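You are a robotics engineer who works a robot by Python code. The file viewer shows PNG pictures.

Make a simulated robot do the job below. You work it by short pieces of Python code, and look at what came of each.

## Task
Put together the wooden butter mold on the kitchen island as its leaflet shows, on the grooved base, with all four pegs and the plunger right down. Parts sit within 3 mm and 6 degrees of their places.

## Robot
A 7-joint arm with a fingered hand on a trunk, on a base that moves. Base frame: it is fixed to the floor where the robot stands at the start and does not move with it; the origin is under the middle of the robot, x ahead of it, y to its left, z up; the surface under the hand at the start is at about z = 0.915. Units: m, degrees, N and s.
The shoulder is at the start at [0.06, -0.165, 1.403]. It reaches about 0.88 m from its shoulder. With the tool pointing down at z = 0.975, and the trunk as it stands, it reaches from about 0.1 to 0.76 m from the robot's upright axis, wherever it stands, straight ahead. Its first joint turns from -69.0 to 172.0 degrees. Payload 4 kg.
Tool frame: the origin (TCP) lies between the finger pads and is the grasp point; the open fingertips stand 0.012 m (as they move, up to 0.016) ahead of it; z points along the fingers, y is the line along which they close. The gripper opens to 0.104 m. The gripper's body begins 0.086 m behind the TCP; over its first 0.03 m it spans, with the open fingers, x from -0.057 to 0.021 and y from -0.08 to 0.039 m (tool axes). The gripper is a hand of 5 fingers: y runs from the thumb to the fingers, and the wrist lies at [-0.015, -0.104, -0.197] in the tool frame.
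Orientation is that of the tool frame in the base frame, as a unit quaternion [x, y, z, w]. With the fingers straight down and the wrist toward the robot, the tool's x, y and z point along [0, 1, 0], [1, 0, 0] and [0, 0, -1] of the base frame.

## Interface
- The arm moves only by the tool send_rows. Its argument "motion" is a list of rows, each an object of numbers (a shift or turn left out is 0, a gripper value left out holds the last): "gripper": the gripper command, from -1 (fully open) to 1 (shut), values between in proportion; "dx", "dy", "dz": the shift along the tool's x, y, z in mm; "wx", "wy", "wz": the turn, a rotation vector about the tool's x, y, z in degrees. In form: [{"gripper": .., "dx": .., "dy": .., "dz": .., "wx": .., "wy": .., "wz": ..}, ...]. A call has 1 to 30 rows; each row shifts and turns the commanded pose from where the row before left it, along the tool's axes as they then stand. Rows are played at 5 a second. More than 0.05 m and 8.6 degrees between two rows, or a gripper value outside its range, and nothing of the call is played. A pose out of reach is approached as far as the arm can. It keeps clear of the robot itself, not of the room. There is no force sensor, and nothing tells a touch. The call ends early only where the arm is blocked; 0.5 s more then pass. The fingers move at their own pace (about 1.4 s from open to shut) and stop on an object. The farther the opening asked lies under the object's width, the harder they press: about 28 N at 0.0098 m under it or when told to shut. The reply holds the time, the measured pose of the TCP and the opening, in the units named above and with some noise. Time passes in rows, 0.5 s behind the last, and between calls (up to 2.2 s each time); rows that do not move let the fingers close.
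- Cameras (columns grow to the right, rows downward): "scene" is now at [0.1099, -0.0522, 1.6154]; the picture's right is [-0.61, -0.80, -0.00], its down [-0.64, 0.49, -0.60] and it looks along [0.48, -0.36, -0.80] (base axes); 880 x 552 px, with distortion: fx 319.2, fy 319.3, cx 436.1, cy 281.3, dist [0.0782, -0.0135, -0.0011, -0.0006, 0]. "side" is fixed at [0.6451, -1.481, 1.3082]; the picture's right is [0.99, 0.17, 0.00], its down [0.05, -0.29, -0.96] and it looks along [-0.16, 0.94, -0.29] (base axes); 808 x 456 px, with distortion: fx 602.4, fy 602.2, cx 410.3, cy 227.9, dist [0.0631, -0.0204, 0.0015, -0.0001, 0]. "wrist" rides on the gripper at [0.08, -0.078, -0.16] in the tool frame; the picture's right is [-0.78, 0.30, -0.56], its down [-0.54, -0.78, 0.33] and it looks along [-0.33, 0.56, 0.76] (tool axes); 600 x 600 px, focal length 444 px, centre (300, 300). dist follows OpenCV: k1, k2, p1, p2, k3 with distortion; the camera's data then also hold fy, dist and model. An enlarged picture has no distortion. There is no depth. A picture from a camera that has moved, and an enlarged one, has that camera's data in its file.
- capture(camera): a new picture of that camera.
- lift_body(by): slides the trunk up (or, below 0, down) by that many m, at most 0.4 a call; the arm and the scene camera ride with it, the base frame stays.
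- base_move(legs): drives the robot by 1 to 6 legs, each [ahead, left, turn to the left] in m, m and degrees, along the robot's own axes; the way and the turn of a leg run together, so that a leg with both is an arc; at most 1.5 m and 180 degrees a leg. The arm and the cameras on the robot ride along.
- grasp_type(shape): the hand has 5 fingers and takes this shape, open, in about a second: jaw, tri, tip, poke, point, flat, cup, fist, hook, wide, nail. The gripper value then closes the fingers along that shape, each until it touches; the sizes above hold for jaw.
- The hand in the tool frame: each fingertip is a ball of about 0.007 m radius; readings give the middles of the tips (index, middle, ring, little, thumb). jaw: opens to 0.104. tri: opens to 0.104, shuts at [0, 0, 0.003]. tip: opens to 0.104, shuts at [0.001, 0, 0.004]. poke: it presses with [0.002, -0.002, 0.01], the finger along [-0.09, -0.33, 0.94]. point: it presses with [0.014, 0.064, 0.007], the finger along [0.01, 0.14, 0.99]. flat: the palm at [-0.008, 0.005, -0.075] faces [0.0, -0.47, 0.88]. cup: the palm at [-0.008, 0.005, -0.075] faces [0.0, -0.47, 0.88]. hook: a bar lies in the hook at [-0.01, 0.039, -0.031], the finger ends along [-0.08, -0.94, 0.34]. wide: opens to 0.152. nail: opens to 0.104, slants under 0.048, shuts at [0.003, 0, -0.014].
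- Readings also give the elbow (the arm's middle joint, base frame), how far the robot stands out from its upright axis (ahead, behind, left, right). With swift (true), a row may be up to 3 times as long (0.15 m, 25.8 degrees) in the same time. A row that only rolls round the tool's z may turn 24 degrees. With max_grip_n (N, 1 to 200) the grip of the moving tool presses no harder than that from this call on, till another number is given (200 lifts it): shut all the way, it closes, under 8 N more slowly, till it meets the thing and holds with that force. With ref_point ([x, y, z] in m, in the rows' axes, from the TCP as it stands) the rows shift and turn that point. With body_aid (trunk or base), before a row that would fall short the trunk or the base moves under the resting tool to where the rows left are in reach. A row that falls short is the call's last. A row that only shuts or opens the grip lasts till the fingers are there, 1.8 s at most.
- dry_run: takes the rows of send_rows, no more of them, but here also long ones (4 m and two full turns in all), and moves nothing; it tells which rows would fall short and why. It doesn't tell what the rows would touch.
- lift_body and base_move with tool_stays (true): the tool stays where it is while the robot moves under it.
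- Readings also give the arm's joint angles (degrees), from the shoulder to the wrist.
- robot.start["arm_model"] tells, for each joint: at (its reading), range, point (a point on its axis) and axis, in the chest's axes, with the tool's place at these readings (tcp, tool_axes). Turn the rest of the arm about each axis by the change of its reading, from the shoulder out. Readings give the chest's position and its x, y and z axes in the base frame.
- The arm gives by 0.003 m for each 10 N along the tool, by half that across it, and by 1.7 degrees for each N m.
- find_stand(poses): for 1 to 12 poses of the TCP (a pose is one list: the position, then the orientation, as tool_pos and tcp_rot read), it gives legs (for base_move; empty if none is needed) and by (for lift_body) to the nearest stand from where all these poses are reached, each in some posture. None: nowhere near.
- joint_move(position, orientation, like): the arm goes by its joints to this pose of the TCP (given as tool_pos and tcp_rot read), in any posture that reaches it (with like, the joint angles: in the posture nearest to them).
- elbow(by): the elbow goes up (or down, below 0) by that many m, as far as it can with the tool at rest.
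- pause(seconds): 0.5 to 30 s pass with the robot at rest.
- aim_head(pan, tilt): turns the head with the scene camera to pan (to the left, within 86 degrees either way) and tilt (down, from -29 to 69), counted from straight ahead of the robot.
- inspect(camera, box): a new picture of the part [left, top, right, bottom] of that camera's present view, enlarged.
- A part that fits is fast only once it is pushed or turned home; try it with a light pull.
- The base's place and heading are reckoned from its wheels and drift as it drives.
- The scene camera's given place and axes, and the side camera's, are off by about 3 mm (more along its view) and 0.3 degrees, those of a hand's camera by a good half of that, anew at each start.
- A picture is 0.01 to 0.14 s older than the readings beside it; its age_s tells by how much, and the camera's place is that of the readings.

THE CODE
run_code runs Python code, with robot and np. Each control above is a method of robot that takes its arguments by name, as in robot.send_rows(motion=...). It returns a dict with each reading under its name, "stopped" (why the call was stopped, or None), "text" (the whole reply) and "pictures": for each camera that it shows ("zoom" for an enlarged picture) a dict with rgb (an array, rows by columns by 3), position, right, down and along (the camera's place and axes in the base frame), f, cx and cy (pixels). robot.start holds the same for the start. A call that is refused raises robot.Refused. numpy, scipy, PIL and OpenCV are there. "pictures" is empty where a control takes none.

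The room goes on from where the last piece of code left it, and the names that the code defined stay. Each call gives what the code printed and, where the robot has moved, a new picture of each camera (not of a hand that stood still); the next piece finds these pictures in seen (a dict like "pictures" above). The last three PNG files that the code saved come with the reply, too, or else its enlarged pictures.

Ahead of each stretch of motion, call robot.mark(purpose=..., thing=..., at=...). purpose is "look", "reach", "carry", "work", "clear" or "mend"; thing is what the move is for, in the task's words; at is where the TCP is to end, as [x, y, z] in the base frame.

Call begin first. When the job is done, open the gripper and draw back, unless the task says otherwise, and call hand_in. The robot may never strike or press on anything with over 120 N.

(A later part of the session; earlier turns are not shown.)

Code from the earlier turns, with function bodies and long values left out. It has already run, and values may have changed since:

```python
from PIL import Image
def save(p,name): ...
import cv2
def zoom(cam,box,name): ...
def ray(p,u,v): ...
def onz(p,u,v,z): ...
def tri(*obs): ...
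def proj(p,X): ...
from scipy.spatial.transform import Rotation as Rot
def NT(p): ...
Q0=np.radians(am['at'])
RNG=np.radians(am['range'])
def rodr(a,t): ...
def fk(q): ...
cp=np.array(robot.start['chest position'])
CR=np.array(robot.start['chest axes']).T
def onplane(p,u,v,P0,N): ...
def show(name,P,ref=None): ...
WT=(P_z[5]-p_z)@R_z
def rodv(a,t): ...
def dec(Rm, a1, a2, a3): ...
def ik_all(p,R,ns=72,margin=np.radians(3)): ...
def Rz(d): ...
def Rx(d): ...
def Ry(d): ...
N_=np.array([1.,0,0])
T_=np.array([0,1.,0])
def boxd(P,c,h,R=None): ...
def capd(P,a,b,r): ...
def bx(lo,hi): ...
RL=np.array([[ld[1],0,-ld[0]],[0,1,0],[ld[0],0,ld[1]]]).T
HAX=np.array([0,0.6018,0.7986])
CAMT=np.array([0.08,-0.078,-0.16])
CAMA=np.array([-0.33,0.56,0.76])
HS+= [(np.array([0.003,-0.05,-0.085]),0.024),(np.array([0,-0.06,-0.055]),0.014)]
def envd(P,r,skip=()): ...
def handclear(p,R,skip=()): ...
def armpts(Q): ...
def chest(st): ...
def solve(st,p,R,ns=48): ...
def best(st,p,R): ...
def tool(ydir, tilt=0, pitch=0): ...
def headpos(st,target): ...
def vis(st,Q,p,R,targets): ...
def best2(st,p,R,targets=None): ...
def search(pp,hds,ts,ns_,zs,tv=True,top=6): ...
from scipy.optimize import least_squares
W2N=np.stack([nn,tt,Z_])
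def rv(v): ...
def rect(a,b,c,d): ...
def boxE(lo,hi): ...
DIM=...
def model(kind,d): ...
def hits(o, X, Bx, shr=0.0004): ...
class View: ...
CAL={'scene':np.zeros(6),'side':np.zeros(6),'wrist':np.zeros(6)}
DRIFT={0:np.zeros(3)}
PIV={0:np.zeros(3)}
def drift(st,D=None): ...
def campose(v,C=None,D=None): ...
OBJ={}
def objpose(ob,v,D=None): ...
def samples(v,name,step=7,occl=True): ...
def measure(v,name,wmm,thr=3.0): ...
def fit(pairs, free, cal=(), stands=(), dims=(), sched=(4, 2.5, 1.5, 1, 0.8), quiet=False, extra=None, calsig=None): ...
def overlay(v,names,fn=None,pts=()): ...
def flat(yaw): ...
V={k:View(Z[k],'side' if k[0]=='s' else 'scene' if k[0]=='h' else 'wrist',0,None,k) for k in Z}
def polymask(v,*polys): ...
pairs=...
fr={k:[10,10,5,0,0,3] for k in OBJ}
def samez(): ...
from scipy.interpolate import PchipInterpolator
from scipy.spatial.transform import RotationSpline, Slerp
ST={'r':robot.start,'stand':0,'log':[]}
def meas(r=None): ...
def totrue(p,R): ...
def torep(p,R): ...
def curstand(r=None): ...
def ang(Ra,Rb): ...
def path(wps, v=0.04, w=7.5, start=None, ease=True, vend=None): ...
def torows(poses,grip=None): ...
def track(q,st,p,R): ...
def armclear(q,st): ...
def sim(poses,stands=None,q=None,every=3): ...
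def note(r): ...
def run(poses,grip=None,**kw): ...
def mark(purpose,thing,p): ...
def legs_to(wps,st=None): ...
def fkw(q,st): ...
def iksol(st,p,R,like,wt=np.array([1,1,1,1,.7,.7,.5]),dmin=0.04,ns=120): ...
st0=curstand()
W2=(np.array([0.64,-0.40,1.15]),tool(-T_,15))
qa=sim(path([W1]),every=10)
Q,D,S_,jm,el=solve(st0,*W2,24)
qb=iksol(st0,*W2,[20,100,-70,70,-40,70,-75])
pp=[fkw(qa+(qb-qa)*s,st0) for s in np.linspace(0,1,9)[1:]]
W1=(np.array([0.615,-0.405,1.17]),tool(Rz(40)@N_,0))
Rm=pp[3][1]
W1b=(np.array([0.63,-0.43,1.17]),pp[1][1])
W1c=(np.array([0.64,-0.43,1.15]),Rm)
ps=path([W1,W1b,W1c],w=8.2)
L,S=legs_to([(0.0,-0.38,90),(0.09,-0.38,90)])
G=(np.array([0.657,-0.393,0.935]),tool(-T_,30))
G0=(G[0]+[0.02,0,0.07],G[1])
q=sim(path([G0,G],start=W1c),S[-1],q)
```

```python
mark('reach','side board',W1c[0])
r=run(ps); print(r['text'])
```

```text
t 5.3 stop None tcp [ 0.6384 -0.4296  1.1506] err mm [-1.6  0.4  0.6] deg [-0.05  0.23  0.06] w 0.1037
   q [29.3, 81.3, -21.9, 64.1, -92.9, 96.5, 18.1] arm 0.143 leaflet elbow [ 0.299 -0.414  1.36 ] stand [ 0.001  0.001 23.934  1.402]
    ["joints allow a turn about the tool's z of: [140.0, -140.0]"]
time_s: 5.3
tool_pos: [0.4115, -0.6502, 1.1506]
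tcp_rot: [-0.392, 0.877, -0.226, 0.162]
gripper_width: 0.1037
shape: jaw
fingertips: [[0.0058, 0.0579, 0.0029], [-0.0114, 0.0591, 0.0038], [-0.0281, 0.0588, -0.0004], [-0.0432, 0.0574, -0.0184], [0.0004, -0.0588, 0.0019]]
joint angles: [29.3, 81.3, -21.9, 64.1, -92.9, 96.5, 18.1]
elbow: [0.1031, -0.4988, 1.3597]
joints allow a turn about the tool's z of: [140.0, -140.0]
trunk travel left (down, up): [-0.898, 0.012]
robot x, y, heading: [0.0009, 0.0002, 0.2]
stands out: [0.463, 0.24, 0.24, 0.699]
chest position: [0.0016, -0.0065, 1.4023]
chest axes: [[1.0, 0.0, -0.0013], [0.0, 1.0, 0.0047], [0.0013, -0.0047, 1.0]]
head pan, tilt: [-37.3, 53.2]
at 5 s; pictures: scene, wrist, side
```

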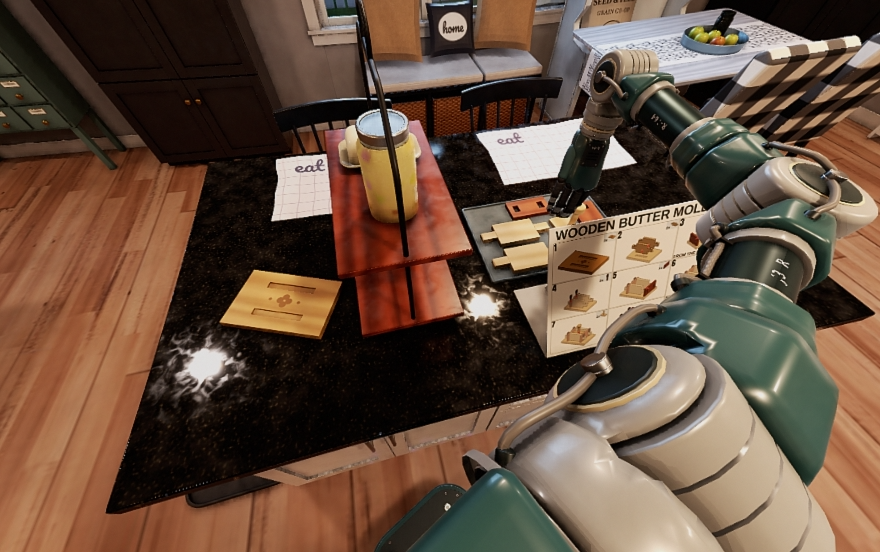

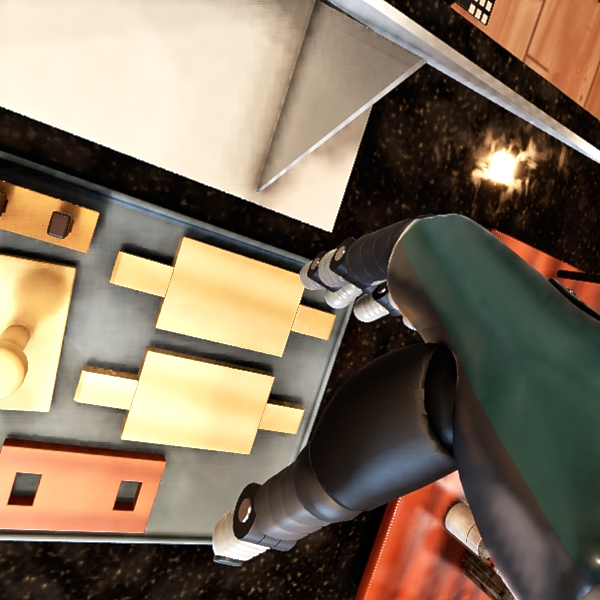

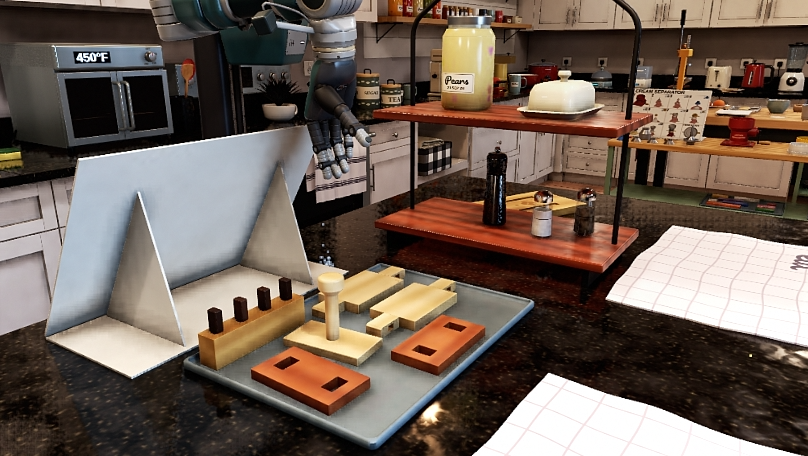

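```python
def handcaps(tips):
    tips=np.array(tips);C=[]
    for i,x in enumerate((0.010,-0.010,-0.029,-0.047)):
        kn=np.array([x,0.028,-0.082-(0.006 if i==3 else 0)]); mid=(kn+tips[i])/2+np.array([0,0.012,-0.004]); C+=[(tips[i],mid,0.0105),(mid,kn,0.0125)]
        C.append((kn,np.array([x*0.7-0.005,-0.035,-0.125]),0.02))
    tb=np.array([0.002,-0.03,-0.09]); mid=(tb+tips[4])/2+np.array([0,-0.004,0]); C+=[(tips[4],mid,0.0115),(mid,tb,0.019)]
    C+=[(WT,WT+HAX*0.08,0.05)]
    return C
def segdist(o,X,a,b):
    s=np.linspace(0,1,8)[:,None];P=a+(b-a)*s; d=X-o; L2=(d*d).sum(1)
    t=np.clip(((P-o)@d.T)/L2,0,1); return np.linalg.norm(o+t[...,None]*d[None]-P[:,None],axis=-1).min(0)
_samples=samples
def samples(v,name,step=7,occl=True):
    I,S,uv,nr=_samples(v,name,step,occl)
    if v.tool is None or not len(I): return I,S,uv,nr
    ob=OBJ[name];E,_=model(ob['kind'],DIM);o,R=campose(v);p,Ro=objpose(ob,v);X=p+(E[I,0]+(E[I,1]-E[I,0])*S[:,None])@Ro.T
    Rd,td=drift(v.stand);tp,tR=Rd@v.tool[0]+td,Rd@v.tool[1];ol=(o-tp)@tR;Xl=(X-tp)@tR;ok=np.ones(len(I),bool)
    for a,b,r in handcaps(v.tips): ok&=segdist(ol,Xl,a,b)>r
    if v.cam!='wrist':
        ok&=segdist(ol,Xl,CAMT,CAMT-0.02*CAMA)>0.033
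        for P,r in zip(*v.arm): ok&=segdist(o,X,Rd@P+td,Rd@P+td)>r
        # leaflet
        c=np.array([0.429,-0.525,1.0485]); ok&=~hits((o-c)@RL,(X-c)@RL,[(-np.array([0.004,0.213,0.157]),np.array([0.004,0.213,0.157]))],0)
    return I[ok],S[ok],uv[ok],nr[ok]
def mkview(p,cam,name):
    v=View(p,cam,ST['stand'],meas(),name); r=ST['r']; v.tips=r['fingertips']
    P,rr,_=armpts(np.radians(r['joint angles'])[None]); v.arm=((np.array(r['chest position'])+P[0]@np.array(r['chest axes']))@W2N.T,rr); V[name]=v; return v
def look(cam,name,pts=None,objs=(),pad=0.12,box=None,maxz=6,show=False):
    full=robot.capture(camera=cam)['pictures'][cam]; v=mkview(full,cam,name); h,w=full['rgb'].shape[:2]
    if box is None and (pts is not None or objs):
        X=[] if pts is None else list(pts)
        for n in objs:
            E,_=model(OBJ[n]['kind'],DIM);p,Ro=objpose(OBJ[n],v);X+=list(p+E.reshape(-1,3)@Ro.T)
        uv=v.pr(np.array(X),*campose(v)); lo=np.clip(uv.min(0),0,[w,h]);hi=np.clip(uv.max(0),0,[w,h]);c=(lo+hi)/2
        k=min(1,max(((hi-lo)*(1+pad)/[w,h]).max(),1/maxz)); hs=np.array([w,h])*k/2; c=np.clip(c,hs,[w,h]-hs); box=[*(c-hs),*(c+hs)]
    if box is not None and (box[2]-box[0])<w*0.97:
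        v=mkview(robot.inspect(camera=cam,box=[int(round(b)) for b in box])['pictures']['zoom'],cam,name)
    if show: Image.fromarray(v.rgb).save(name+'.png')
    return v
def yaw(R,c=0): return np.degrees(np.arctan2(R[1,c],R[0,c]))
def rep(*names):
    for k in names or OBJ: o=OBJ[k]; print(k,o['p'],'yaw %.2f'%yaw(o['R']))
def repcal(): print({k:v.round(2).tolist() for k,v in CAL.items()})
look('wrist','w1',objs=['A','B']);look('wrist','w1b',objs=['E1','P']);look('scene','h1',objs=['A','B','E1'])
pairs0=pairs+[(V['w1'],'A'),(V['w1'],'B'),(V['w1b'],'E1'),(V['w1b'],'P'),(V['h1'],'A'),(V['h1'],'B'),(V['h1'],'E1')]
sdv=fit(pairs0,fr,cal=('scene','side','wrist'),sched=(3,2,1.2,0.8),extra=samez);rep();repcal();print(sdv.round(2))
overlay(V['w1'],['A','B','P','E1'],'o1.png');overlay(V['w1b'],['A','B','P','E1'],'o2.png')
```

```text
s_A/A:292,0.19 s_sides/A:268,0.17 s_sides/B:156,0.13 s_E1/E1:263,0.10 s_E2/E2:272,0.08 s_pegs/P:148,0.11 h_tray/A:211,0.08 h_tray/B:169,0.09 h_tray/E1:116,0.10 h_tray/P:33,0.18 w0/A:193,0.08 w0/B:84,0.06 h_base/base:434,0.04 s_base/base:75,0.14 w1/A:269,0.06 w1/B:241,0.14 w1b/E1:225,0.11 w1b/P:120,0.19 h1/A:224,0.08 h1/B:177,0.07 h1/E1:163,0.10
A [ 0.7323 -0.3926  0.9307] yaw 90.03
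B [ 0.6322 -0.3926  0.9307] yaw 90.06
E1 [ 0.8241 -0.4719  0.9297] yaw 90.14
E2 [ 0.741  -0.6327  0.9298] yaw -3.02
P [ 0.7031 -0.5476  0.9231] yaw 5.45
base [0.639  0.2621 0.934 ] yaw 67.13
{'scene': [-0.03, 2.04, -1.84, -0.16, 0.1, -0.15], 'side': [-0.25, -1.71, -0.42, -0.06, -0.05, -0.27], 'wrist': [-0.59, -0.53, 2.04, -0.07, 0.12, -0.01]}
[0.39 0.16 1.27 0.11 0.39 0.15 1.27 0.11 0.42 0.3  1.27 0.12 0.6  0.24 1.27 0.16 0.48 0.16 1.27 0.14 1.23 0.37 1.32 0.11 1.21 0.89 1.38 0.05 0.06 0.08 1.6
 1.36 0.68 0.03 0.1  0.04 0.76 0.59 1.23 0.08 0.08 0.09]
at 5 s; pictures: o1.png, o2.png
```

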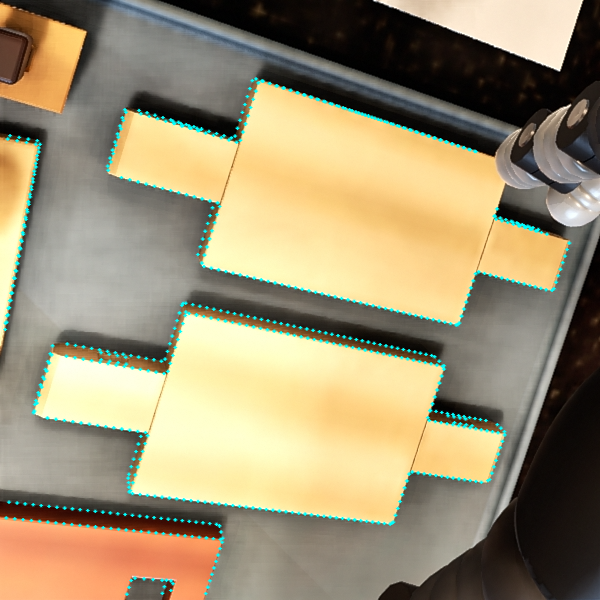

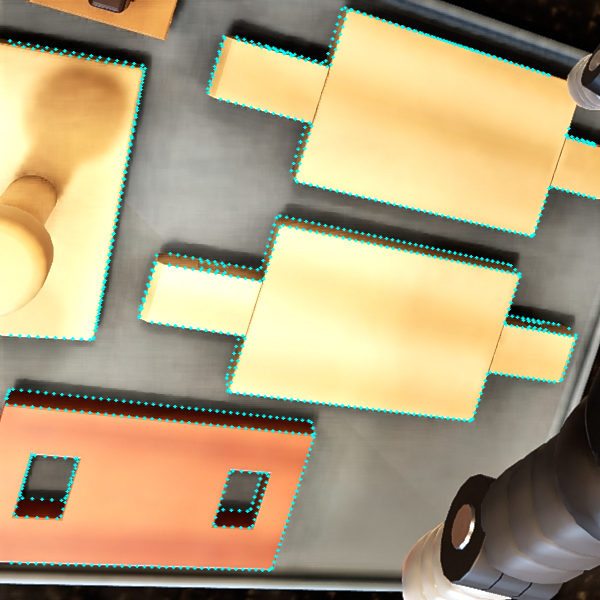

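```python
def newstand():
    # the odometry drifts with each drive: start a new correction, from the last one
    old=ST['stand']; s=max(DRIFT)+1; Rd,td=drift(old); x,y,h=ST['r']['robot x, y, heading']; piv=W2N@np.array([x,y,0])
    d=(Rd@piv+td-piv)*1000; DRIFT[s]=np.array([d[0],d[1],DRIFT[old][2]]); PIV[s]=piv; ST['stand']=s
def drive(wps,**kw):
    L,S=legs_to(wps); print('legs',L); r=robot.base_move(legs=L,**kw); ST['r']=r; newstand(); ST['cmd']=meas(); note(r); return r
r=drive([(0.0,-0.38,90),(0.085,-0.38,90)],tool_stays=True); print(r['text'])
```

```text
legs [[-0.3378, -0.2187, 66.07], [0.0, -0.085, 0.0]]
t 17.2 stop None tcp [ 0.6313 -0.4244  1.1524] err mm [0. 0. 0.] deg [0. 0. 0.] w 0.1037
   q [24.1, 147.5, -111.8, 116.5, -10.1, 30.9, 6.8] arm 0.163 leaflet elbow [ 0.446 -0.433  1.652] stand [ 0.083 -0.374 90.234  1.402]
    ['cut short: leg 1']
time_s: 17.2
tool_pos: [0.4071, -0.6426, 1.1524]
tcp_rot: [-0.395, 0.875, -0.225, 0.165]
gripper_width: 0.1037
shape: jaw
fingertips: [[0.0058, 0.0579, 0.0029], [-0.0114, 0.0591, 0.0038], [-0.0281, 0.0588, -0.0004], [-0.0432, 0.0574, -0.0184], [0.0004, -0.0588, 0.0019]]
joint angles: [24.1, 147.5, -111.8, 116.5, -10.1, 30.9, 6.8]
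elbow: [0.2346, -0.574, 1.6542]
trunk travel left (down, up): [-0.897, 0.013]
robot x, y, heading: [-0.0748, -0.3754, 66.5]
stands out: [0.24, 0.24, 0.24, 0.61]
chest position: [-0.0708, -0.3774, 1.4024]
chest axes: [[0.3978, 0.9175, 0.0009], [-0.9175, 0.3978, 0.0035], [0.0029, -0.0022, 1.0]]
head pan, tilt: [-37.3, 53.2]
cut short: leg 1
at 17 s; pictures: scene, wrist, side
```

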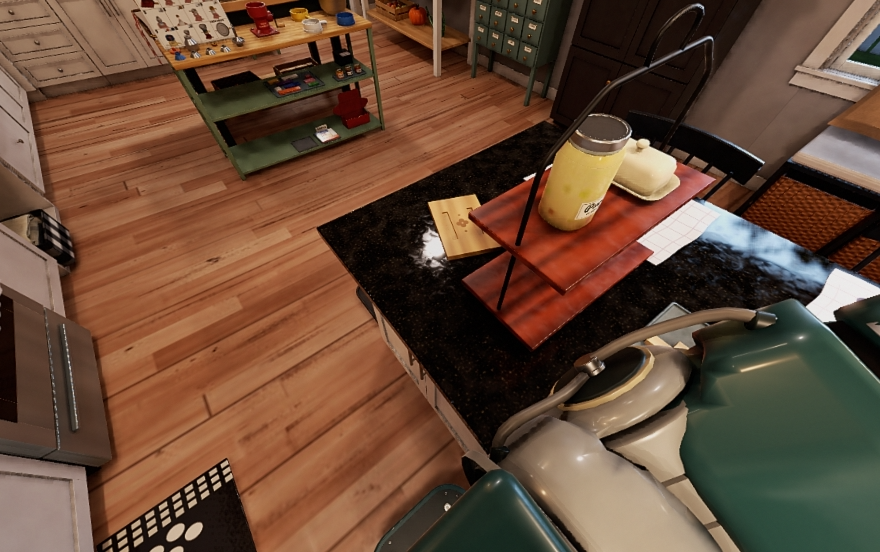

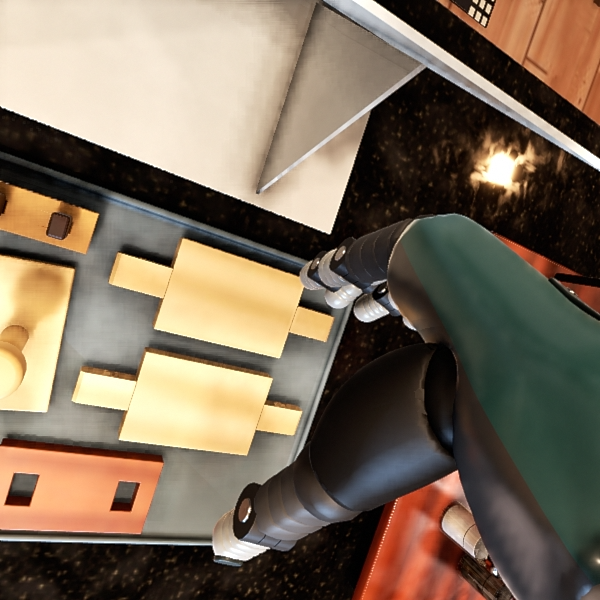

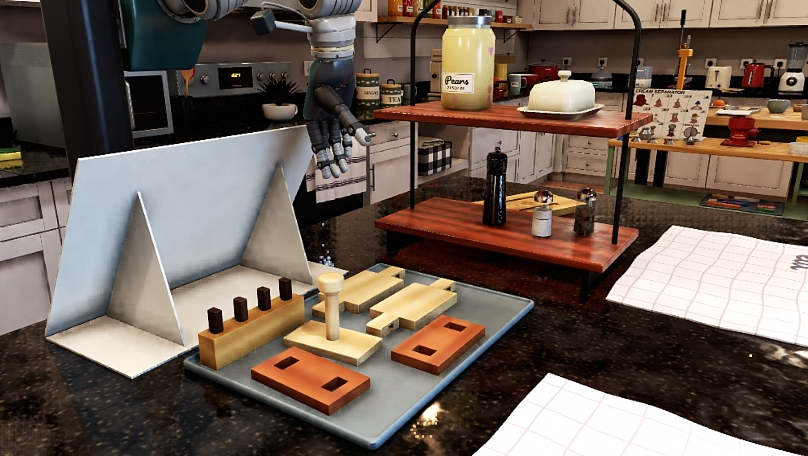

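```python
DRIFT[1][:2]=[6,-5]
look('wrist','w2',objs=['A','B']);look('wrist','w2b',objs=['E1','P']);look('scene','h2',objs=['base'])
polymask(V['h2'],[(0,0),(1,0),(0,1)])
fit([(V['w2'],'A'),(V['w2'],'B'),(V['w2b'],'E1'),(V['w2b'],'P')],{},stands=[1],sched=(6,4,2,1)); print(DRIFT)
overlay(V['h2'],['base'],'o1.png')
r=robot.grasp_type(shape='wide'); note(r); print(r['fingertips'])
```

```text
w2/A:267,0.06 w2/B:250,0.10 w2b/E1:223,0.12 w2b/P:117,0.19
{0: array([0., 0., 0.]), 1: array([ 3.9801, -2.1965, -0.2323])}
t 18.1 stop None tcp [ 0.6356 -0.4287  1.152 ] err mm [ 0.5  0.1 -0.4] deg [-0.03  0.02  0.1 ] w 0.1513
   q [24.1, 147.4, -111.8, 116.4, -10.2, 30.9, 6.8] arm 0.165 leaflet elbow [ 0.45  -0.437  1.652] stand [ 0.086 -0.376 90.001  1.402]
[[0.0058, 0.0816, -0.0139], [-0.0109, 0.0819, -0.0123], [-0.0283, 0.0817, -0.0153], [-0.0454, 0.0742, -0.0322], [0.0012, -0.0832, -0.0151]]
at 18 s; pictures: scene, wrist, side, o1.png
```

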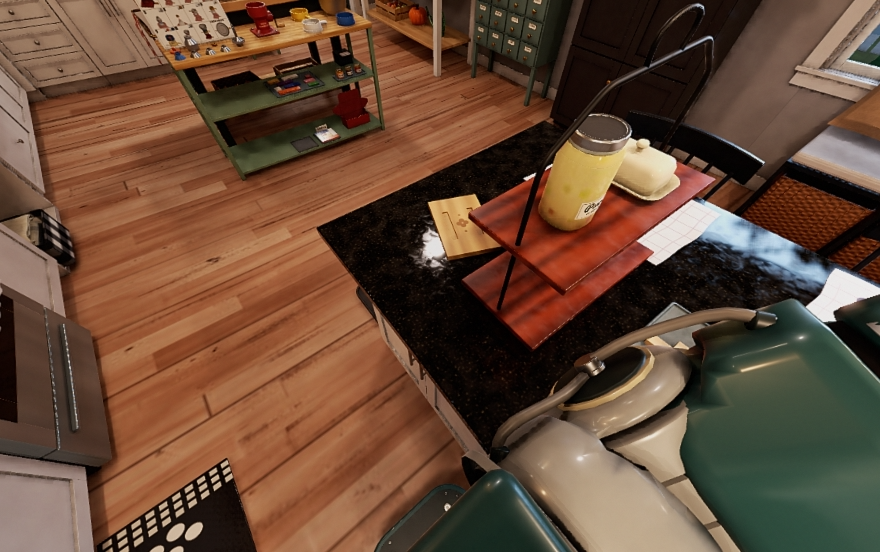

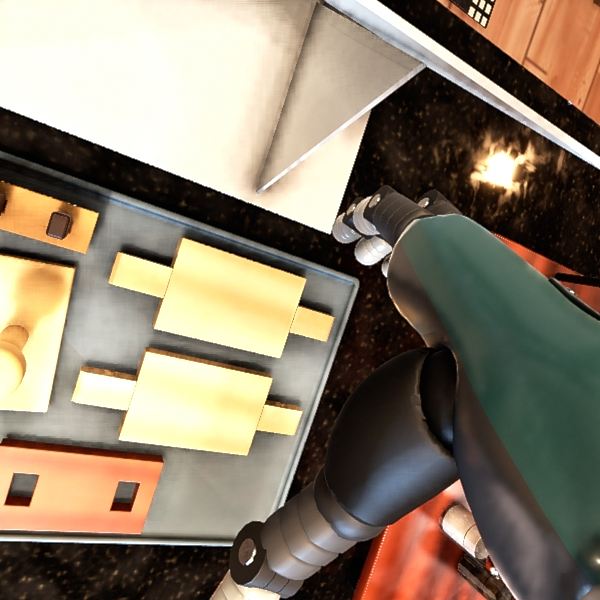

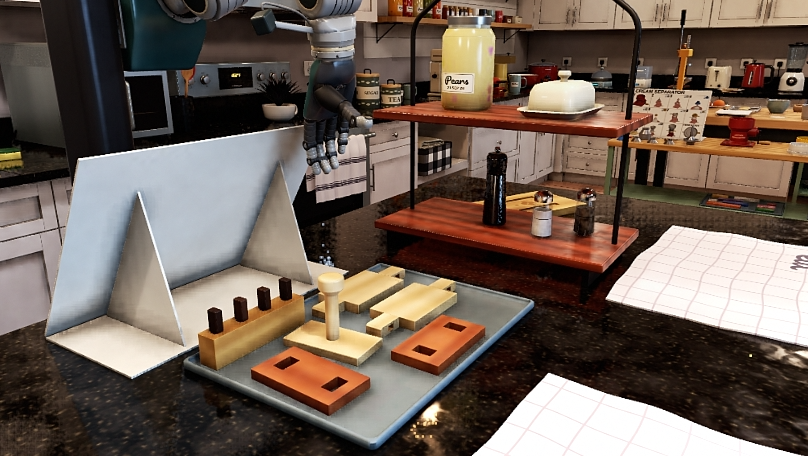

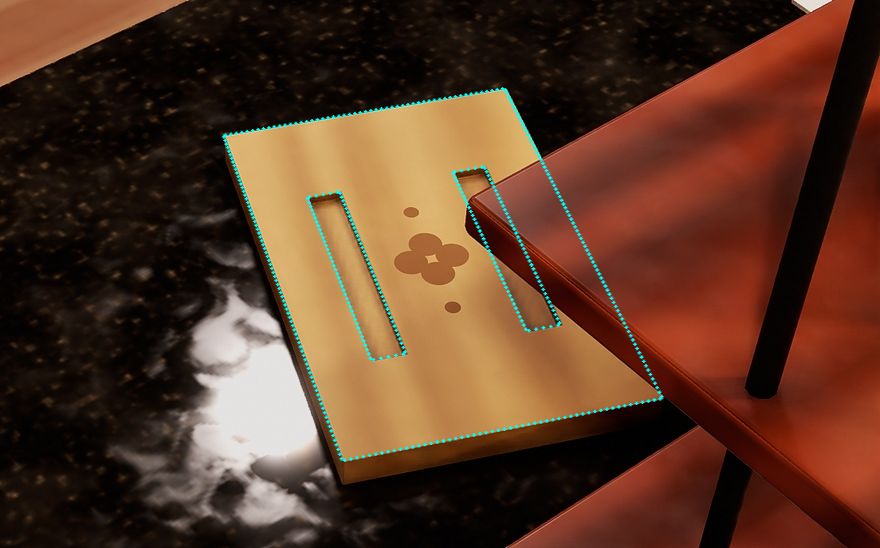

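```python
def gval(w,wmax=0.152): return float(np.clip(1-2*w/wmax,-1,1))
RG=tool(-T_,27); print(RG)
GB=np.array([0.6322+0.0298,-0.3926,0.9228+0.009])
ps=path([(GB+[0.012,-0.01,0.15],Slerp([0,1],Rot.from_matrix([totrue(*ST['cmd'])[1],RG]))(0.85).as_matrix()),(GB+[0,0,0.04],RG)],w=8.2); q=sim(ps,every=4)
mark('reach','side board',GB)
r=run(ps,grip=gval(0.134)); print(r['fingertips'])
look('wrist','w3',objs=['B']);look('wrist','w3f',box=[270,160,440,330],show=True);look('side','s3',pts=[GB+[0,0,0.09],GB+[-0.09,0,-0.02],GB+[0.09,0,-0.02]],show=True)
```

```text
[[ 0.891  0.    -0.454]
 [ 0.    -1.     0.   ]
 [-0.454  0.    -0.891]]
0 [ 0.638 -0.428  1.152] [  25  146 -112  114  -11   34    5] e0.000 arm 0.170 leaflet hand 0.048 leaflet [ 0.46 -0.44  1.65]
4 [ 0.66  -0.424  1.147] [  27  139 -109  100  -22   54  -12] e0.000 arm 0.206 leaflet hand 0.059 leaflet [ 0.49 -0.43  1.62]
8 [ 0.671 -0.416  1.127] [  28  129 -105   90  -34   68  -31] e0.000 arm 0.210 shelfU hand 0.077 leaflet [ 0.53 -0.41  1.58]
12 [ 0.674 -0.403  1.084] [  26  118 -101   83  -48   73  -49] e0.000 arm 0.132 shelfU hand 0.115 leaflet [ 0.56 -0.38  1.53]
16 [ 0.662 -0.393  0.972] [  26  100 -105   75  -54   67  -57] e0.000 arm 0.073 shelfU hand 0.069 shelfU [ 0.59 -0.34  1.43]
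t 22.7 stop None tcp [ 0.6636 -0.3874  0.9712] err mm [ 1.6  5.2 -0.6] deg [-0.04  0.04  0.13] w 0.1344
   q [23.1, 100.0, -102.1, 76.3, -53.9, 66.4, -56.4] arm 0.070 shelfU elbow [ 0.59  -0.336  1.438] stand [ 0.086 -0.376 90.001  1.403]
    ["joints allow a turn about the tool's z of: [70.0, -110.0]"]
[[0.006, 0.073, -0.0069], [-0.0111, 0.0736, -0.0059], [-0.0271, 0.0751, -0.0087], [-0.042, 0.0687, -0.0279], [-0.0007, -0.0738, -0.0067]]
at 23 s; pictures: scene, wrist, side, w3f.png, s3.png
```

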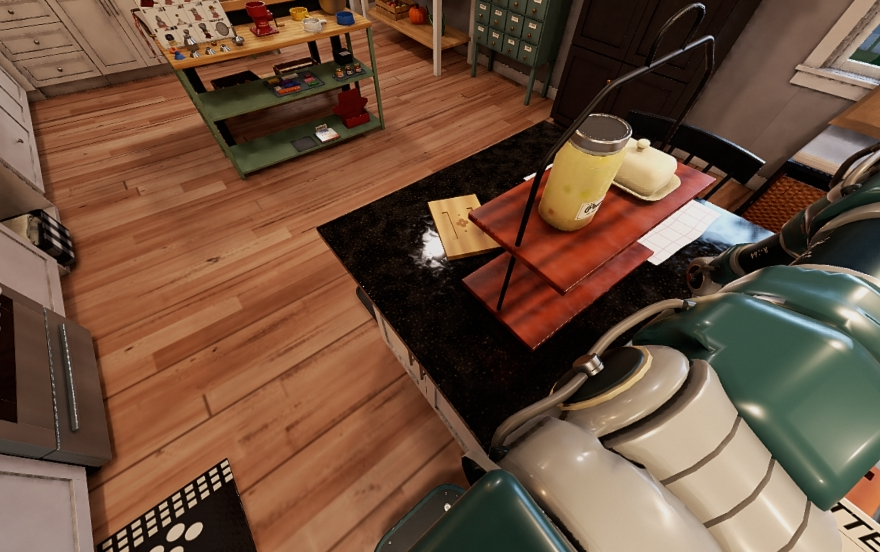

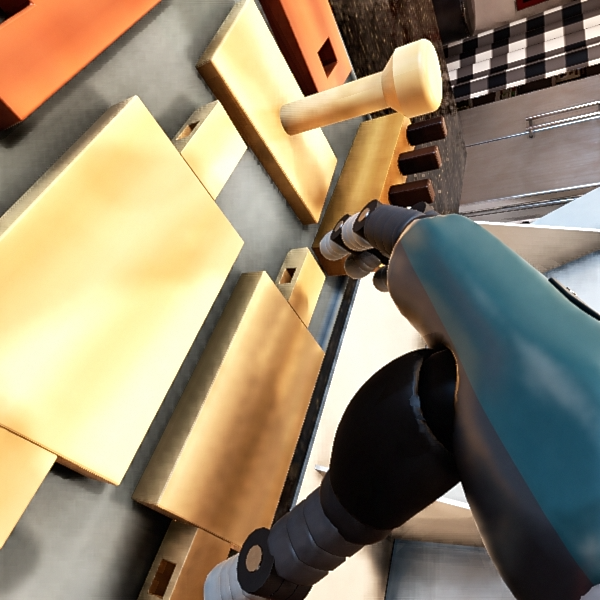

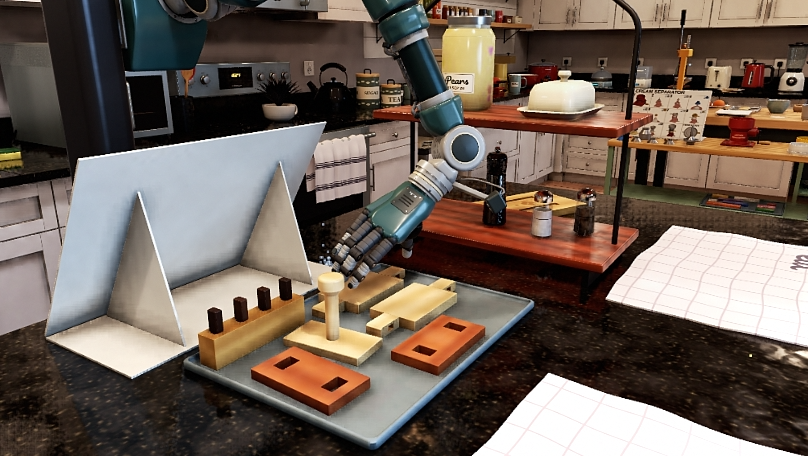

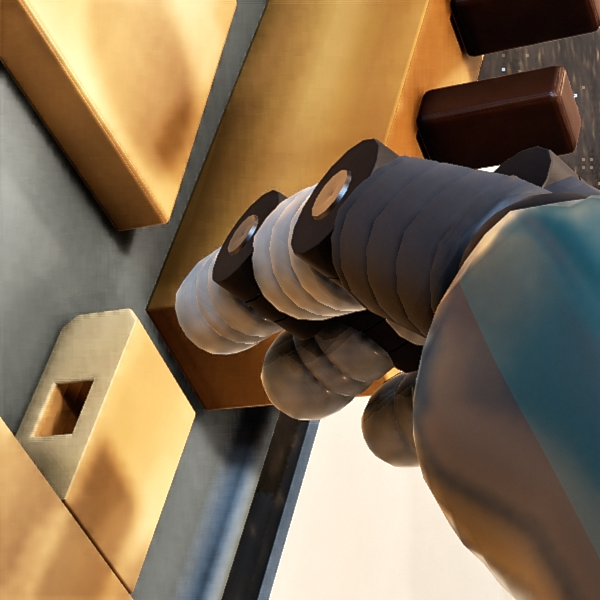

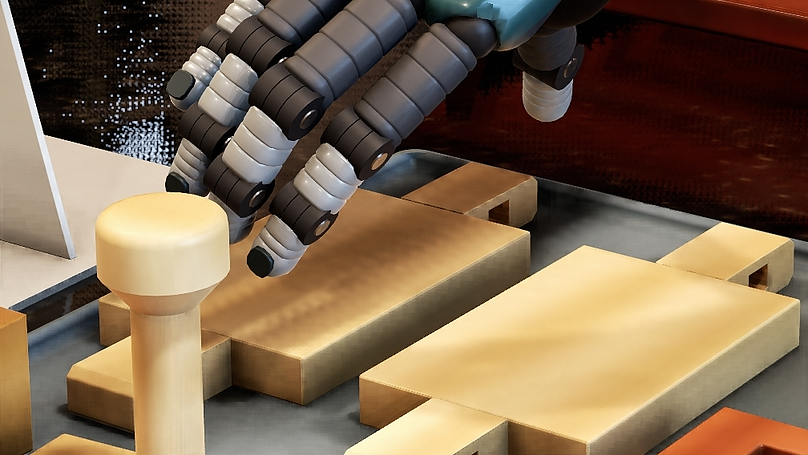

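```python
def vray(v,u,w_):
    o,R=campose(v)
    if v.dist is not None:
        K=np.array([[v.f,0,v.cx],[0,v.fy,v.cy],[0,0,1]]); x,y=cv2.undistortPoints(np.array([[[u+.5,w_+.5]]],float),K,np.array(v.dist,float))[0,0]
    else: x,y=(u+.5-v.cx)/v.f,(w_+.5-v.cy)/v.fy
    d=R@np.array([x,y,1]); return o,d/np.linalg.norm(d)
def vtri(*obs):
    A=np.zeros((3,3));b=np.zeros(3);Rr=[]
    for v,u,w_ in obs:
        o,d=vray(v,u,w_);M=np.eye(3)-np.outer(d,d);A+=M;b+=M@o;Rr.append((o,M))
    x=np.linalg.solve(A,b); return x,round(max(np.linalg.norm(M@(x-o)) for o,M in Rr)*1000,2)
def vplane(v,u,w_,P0,Nn): o,d=vray(v,u,w_); return o+d*((P0-o)@Nn)/(d@Nn)
look('wrist','w3a',objs=['A','P']); look('wrist','w3',objs=['B'])
polymask(V['h2'],[(462,195),(880,-40),(880,548),(660,410),(462,240)])
pairs1=pairs0+[(V['w2'],'A'),(V['w2'],'B'),(V['w2b'],'E1'),(V['w2b'],'P'),(V['h2'],'base'),(V['w3'],'B'),(V['w3'],'A'),(V['w3a'],'A'),(V['w3a'],'P')]
sdv=fit(pairs1,fr,cal=('scene','side','wrist'),stands=[1],sched=(2.5,1.5,0.8),extra=samez);rep();repcal();print(DRIFT,sdv[-12:].round(2))
tp,tR=totrue(*meas())
for n,a,b in [('DIP',(242,234),(322,229)),('PIP',(331,194),(380,161))]:
    x,e=vtri((V['w3f'],*a),(V['s3'],*b)); print(n,(x-tp)@tR*1000,e)
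wf=look('wrist','w3full'); x,e=vtri((wf,254,557),(V['s3'],569,68)); print('thumb IP',(x-tp)@tR*1000,e)
tips=tp+np.array(ST['r']['fingertips'])@tR.T
overlay(V['w3f'],['B','P'],'o1.png',tips);overlay(V['s3'],['A','B'],'o2.png',tips);overlay(wf,['A','B','P','E1'],'o3.png',tips)
```

```text
s_A/A:293,0.19 s_sides/A:269,0.17 s_sides/B:156,0.13 s_E1/E1:263,0.11 s_E2/E2:272,0.08 s_pegs/P:148,0.12 h_tray/A:211,0.10 h_tray/B:169,0.10 h_tray/E1:116,0.12 h_tray/P:33,0.17 w0/A:193,0.08 w0/B:84,0.09 h_base/base:434,0.04 s_base/base:75,0.13 w1/A:268,0.05 w1/B:246,0.11 w1b/E1:225,0.12 w1b/P:120,0.20 h1/A:225,0.09 h1/B:180,0.08 h1/E1:164,0.09 w2/A:267,0.07 w2/B:251,0.08 w2b/E1:223,0.14 w2b/P:118,0.21 h2/base:226,0.09 w3/B:199,0.32 w3/A:53,0.11 w3a/A:144,0.13 w3a/P:61,0.74
A [ 0.733  -0.3924  0.9283] yaw 90.01
B [ 0.633  -0.3924  0.9283] yaw 90.03
E1 [ 0.8248 -0.4717  0.9273] yaw 90.11
E2 [ 0.7416 -0.6325  0.9274] yaw -3.03
P [ 0.7037 -0.5474  0.9207] yaw 5.36
base [0.6399 0.262  0.9315] yaw 67.11
{'scene': [-0.28, 2.85, 0.86, -0.16, 0.1, -0.15], 'side': [0.2, 0.43, -0.02, -0.07, -0.03, -0.26], 'wrist': [-1.21, -0.63, 4.61, -0.13, 0.06, -0.0]}
{0: array([0., 0., 0.]), 1: array([ 4.0034, -1.9735, -0.2559])} [0.03 0.05 0.03 0.46 0.27 0.26 0.04 0.05 0.04 0.05 0.3  0.03]
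DIP [ 15.3381  71.7122 -20.3003] 0.14
PIP [ 17.6865  60.8713 -43.8109] 0.11
thumb IP [  7.0236 -64.2992 -25.6082] 0.12
at 23 s; pictures: o1.png, o2.png, o3.png
```

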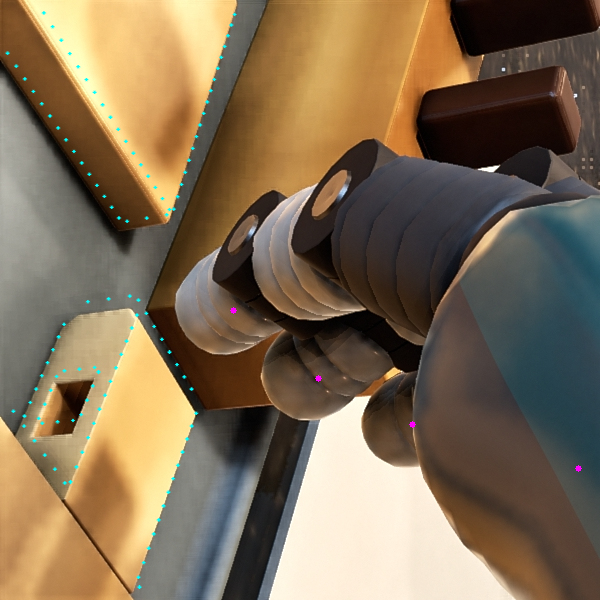

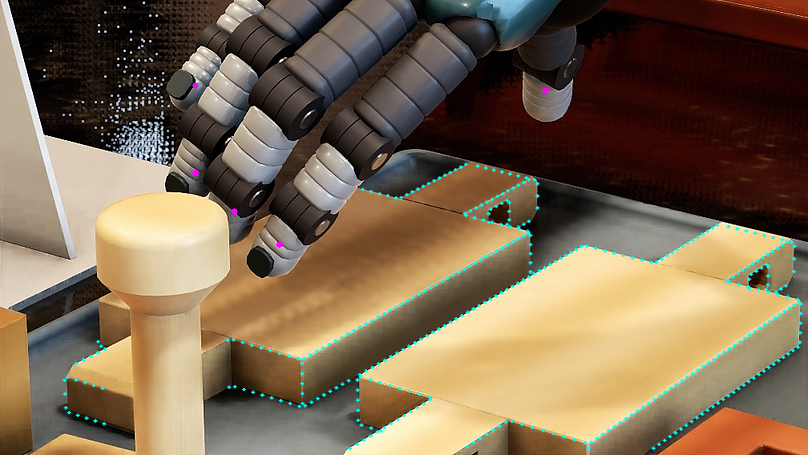

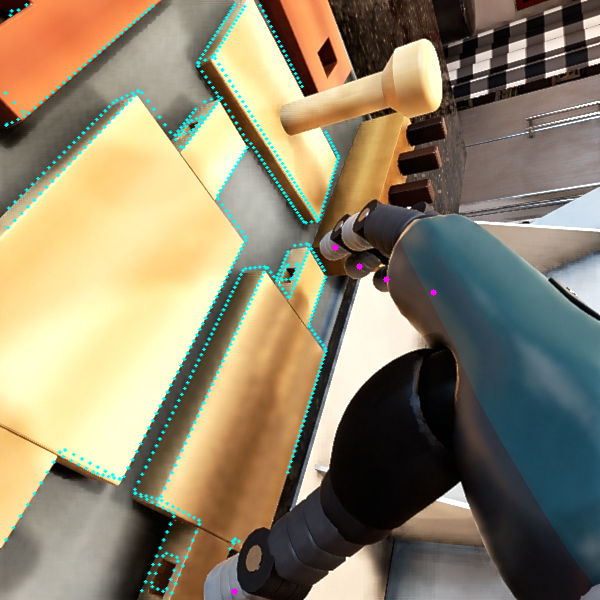

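```python
# per-rest corrections of the tool pose (6 numbers: mm, deg, about the TCP), on top of the per-stand drift
TERR={}
def restkey(v): return None if v.tool is None else tuple(np.round(v.tool[0],5))
def toolmap(v):
    Rd,td=drift(v.stand); e=TERR.get(restkey(v))
    if e is None: return Rd,td
    tp=Rd@v.tool[0]+td; Re=rv(np.radians(e[3:])); return Re@Rd,Re@(td-tp)+tp+e[:3]/1000
def campose(v,C=None,D=None):
    c=CAL[v.cam]; o=v.o+v.R@c[:3]/1000; R=v.R@rv(np.radians(c[3:]))
    if v.cam!='side':
        Rd,td=toolmap(v) if v.cam=='wrist' else drift(v.stand); o=Rd@o+td;R=Rd@R
    return o,R
def vtool(v): Rd,td=toolmap(v); return Rd@v.tool[0]+td,Rd@v.tool[1]
def objpose(ob,v,D=None):
    if ob.get('held'): tp,tR=vtool(v); return tp+tR@ob['p'],tR@ob['R']
    return ob['p'],ob['R']
def fit(pairs,free,cal=(),stands=(),dims=(),rests=(),sched=(4,2.5,1.5,1,0.8),quiet=False,extra=None,rsig=(3,3,3,.3,.3,.3),ssig=(30,30,3)):
    prior={k:(OBJ[k]['p'].copy(),OBJ[k]['R'].copy()) for k in free}; D0={s:DRIFT[s].copy() for s in stands}; dim0={k:DIM[k] for k in dims}
    rk=list(dict.fromkeys(restkey(v) for v in rests)); sg=[];x=[]
    for k,s in free.items(): sg+=[a for a in s if a>0];x+=[0]*sum(a>0 for a in s)
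    for c in cal: sg+=[1.7,1.7,2.5,.18,.18,.18] if c=='wrist' else [3,3,5,.3,.3,.3];x+=list(CAL[c])
    for s in stands: sg+=list(ssig);x+=[0,0,0]
    for k in dims: sg+=[1.5];x+=[0]
    for k in rk: sg+=list(rsig);x+=list(TERR.get(k,np.zeros(6)))
    sg=np.array(sg,float);x=np.array(x,float)
    def setx(x):
        i=0
        for k,s in free.items():
            d=np.zeros(6);m=np.array(s)>0;d[m]=x[i:i+m.sum()];i+=m.sum()
            OBJ[k]['p']=prior[k][0]+d[:3]/1000;OBJ[k]['R']=rv(np.radians(d[3:]))@prior[k][1]
        for c in cal: CAL[c]=x[i:i+6].copy();i+=6
        for s in stands: DRIFT[s]=D0[s]+x[i:i+3];i+=3
        for k in dims: DIM[k]=dim0[k]+x[i];i+=1
        for k in rk: TERR[k]=x[i:i+6].copy();i+=6
    def resid(M):
        out=[];mc={};cc={}
        for m in M:
            v=m['v'];ob=OBJ[m['name']]
            if id(v) not in cc: cc[id(v)]=campose(v)
            if dims or 'L' not in m:
                if ob['kind'] not in mc: mc[ob['kind']]=model(ob['kind'],DIM)[0]
                E=mc[ob['kind']];m['L']=E[m['I'],0]+(E[m['I'],1]-E[m['I'],0])*m['S'][:,None]
            p,Ro=objpose(ob,v); out.append(((v.pr(p+m['L']@Ro.T,*cc[id(v)])-m['m'])*m['nr']).sum(1)/m['ppm'])
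        return out
    for w in sched:
        setx(x); M=[m for m in (measure(v,n,w) for v,n in pairs) if m is not None and len(m['I'])]
        wt=np.concatenate([m['w'] for m in M]); c=max(0.25,w/4)
        def f(x):
            setx(x);r=np.concatenate(resid(M)); r=np.sign(r)*c*np.sqrt(np.log1p((r/c)**2))
            return np.concatenate([r*wt/0.7,x/sg]+([extra()] if extra else []))
        s=least_squares(f,x,x_scale=sg,max_nfev=15,method='lm' if False else 'trf');x=s.x;setx(x)
    if not quiet: print(' '.join('%s/%s:%d,%.2f'%(m['v'].name,m['name'],len(r),np.median(np.abs(r))) for m,r in zip(M,resid(M))))
    return np.sqrt(np.diag(np.linalg.pinv(s.jac.T@s.jac)))
CAL.update(scene=np.array([-0.03,2.04,-1.84,-0.16,0.1,-0.15]),side=np.array([-0.25,-1.71,-0.42,-0.06,-0.05,-0.27]),wrist=np.array([-0.59,-0.53,2.04,-0.07,0.12,-0.01]))
for k,p in dict(A=[0.7323,-0.3926,0.9307],B=[0.6322,-0.3926,0.9307],E1=[0.8241,-0.4719,0.9297],E2=[0.741,-0.6327,0.9298],P=[0.7031,-0.5476,0.9231],base=[0.639,0.2621,0.934]).items(): OBJ[k]['p']=np.array(p)
DRIFT[1]=np.array([3.98,-2.2,-0.23])
pw=[(V['w3'],'B'),(V['w3'],'A'),(V['w3a'],'A'),(V['w3a'],'P'),(V['w3full'],'E1')]
sdv=fit(pw,{},rests=[V['w3']],sched=(6,4,2.5,1.5,0.8),rsig=(8,8,8,1,1,1)); print(TERR,sdv)
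tp,tR=vtool(V['w3']);tips=tp+np.array(ST['r']['fingertips'])@tR.T
overlay(V['w3f'],['B','P'],'o1.png',tips);overlay(V['s3'],['A','B'],'o2.png',tips);overlay(wf,['A','B','P','E1'],'o3.png',tips)
for l in ST['log']:
    c=np.array(l['chest position']);Rc=np.array(l['chest axes']).T;p,R,*_=fk(np.radians(l['joint angles'])); print(l['time_s'],((c+Rc@p-l['tool_pos'])@W2N.T*1000).round(1))
print(((cp+CR@fk(Q0)[0]-robot.start['tool_pos'])@W2N.T*1000).round(1), V['w3full'].o, (V['w3full'].o-meas()[0])@meas()[1], (V['w1'].o-V['w1'].tool[0])@V['w1'].tool[1])
```

```text
w3/B:221,0.23 w3/A:69,0.04 w3a/A:165,0.10 w3a/P:94,0.26 w3full/E1:31,0.06
{(np.float64(0.65969), np.float64(-0.38286), np.float64(0.9712)): array([-1.7541, -3.4505,  0.8708, -0.0496, -0.2795,  0.0203])} [0.0934 0.0844 0.1249 0.07   0.0826 0.061 ]
5.3 [-3.1  5.4  2.3]
17.2 [-4.4  0.8  1.7]
18.1 [-4.3  0.6  1.6]
22.7 [-4.2 -2.3  2.9]
[-3.9  4.1  2.2] [ 0.8037 -0.3058  1.0765] [ 0.0808 -0.0761 -0.1595] [ 0.079  -0.0766 -0.1605]
at 23 s; pictures: o1.png, o2.png, o3.png
```

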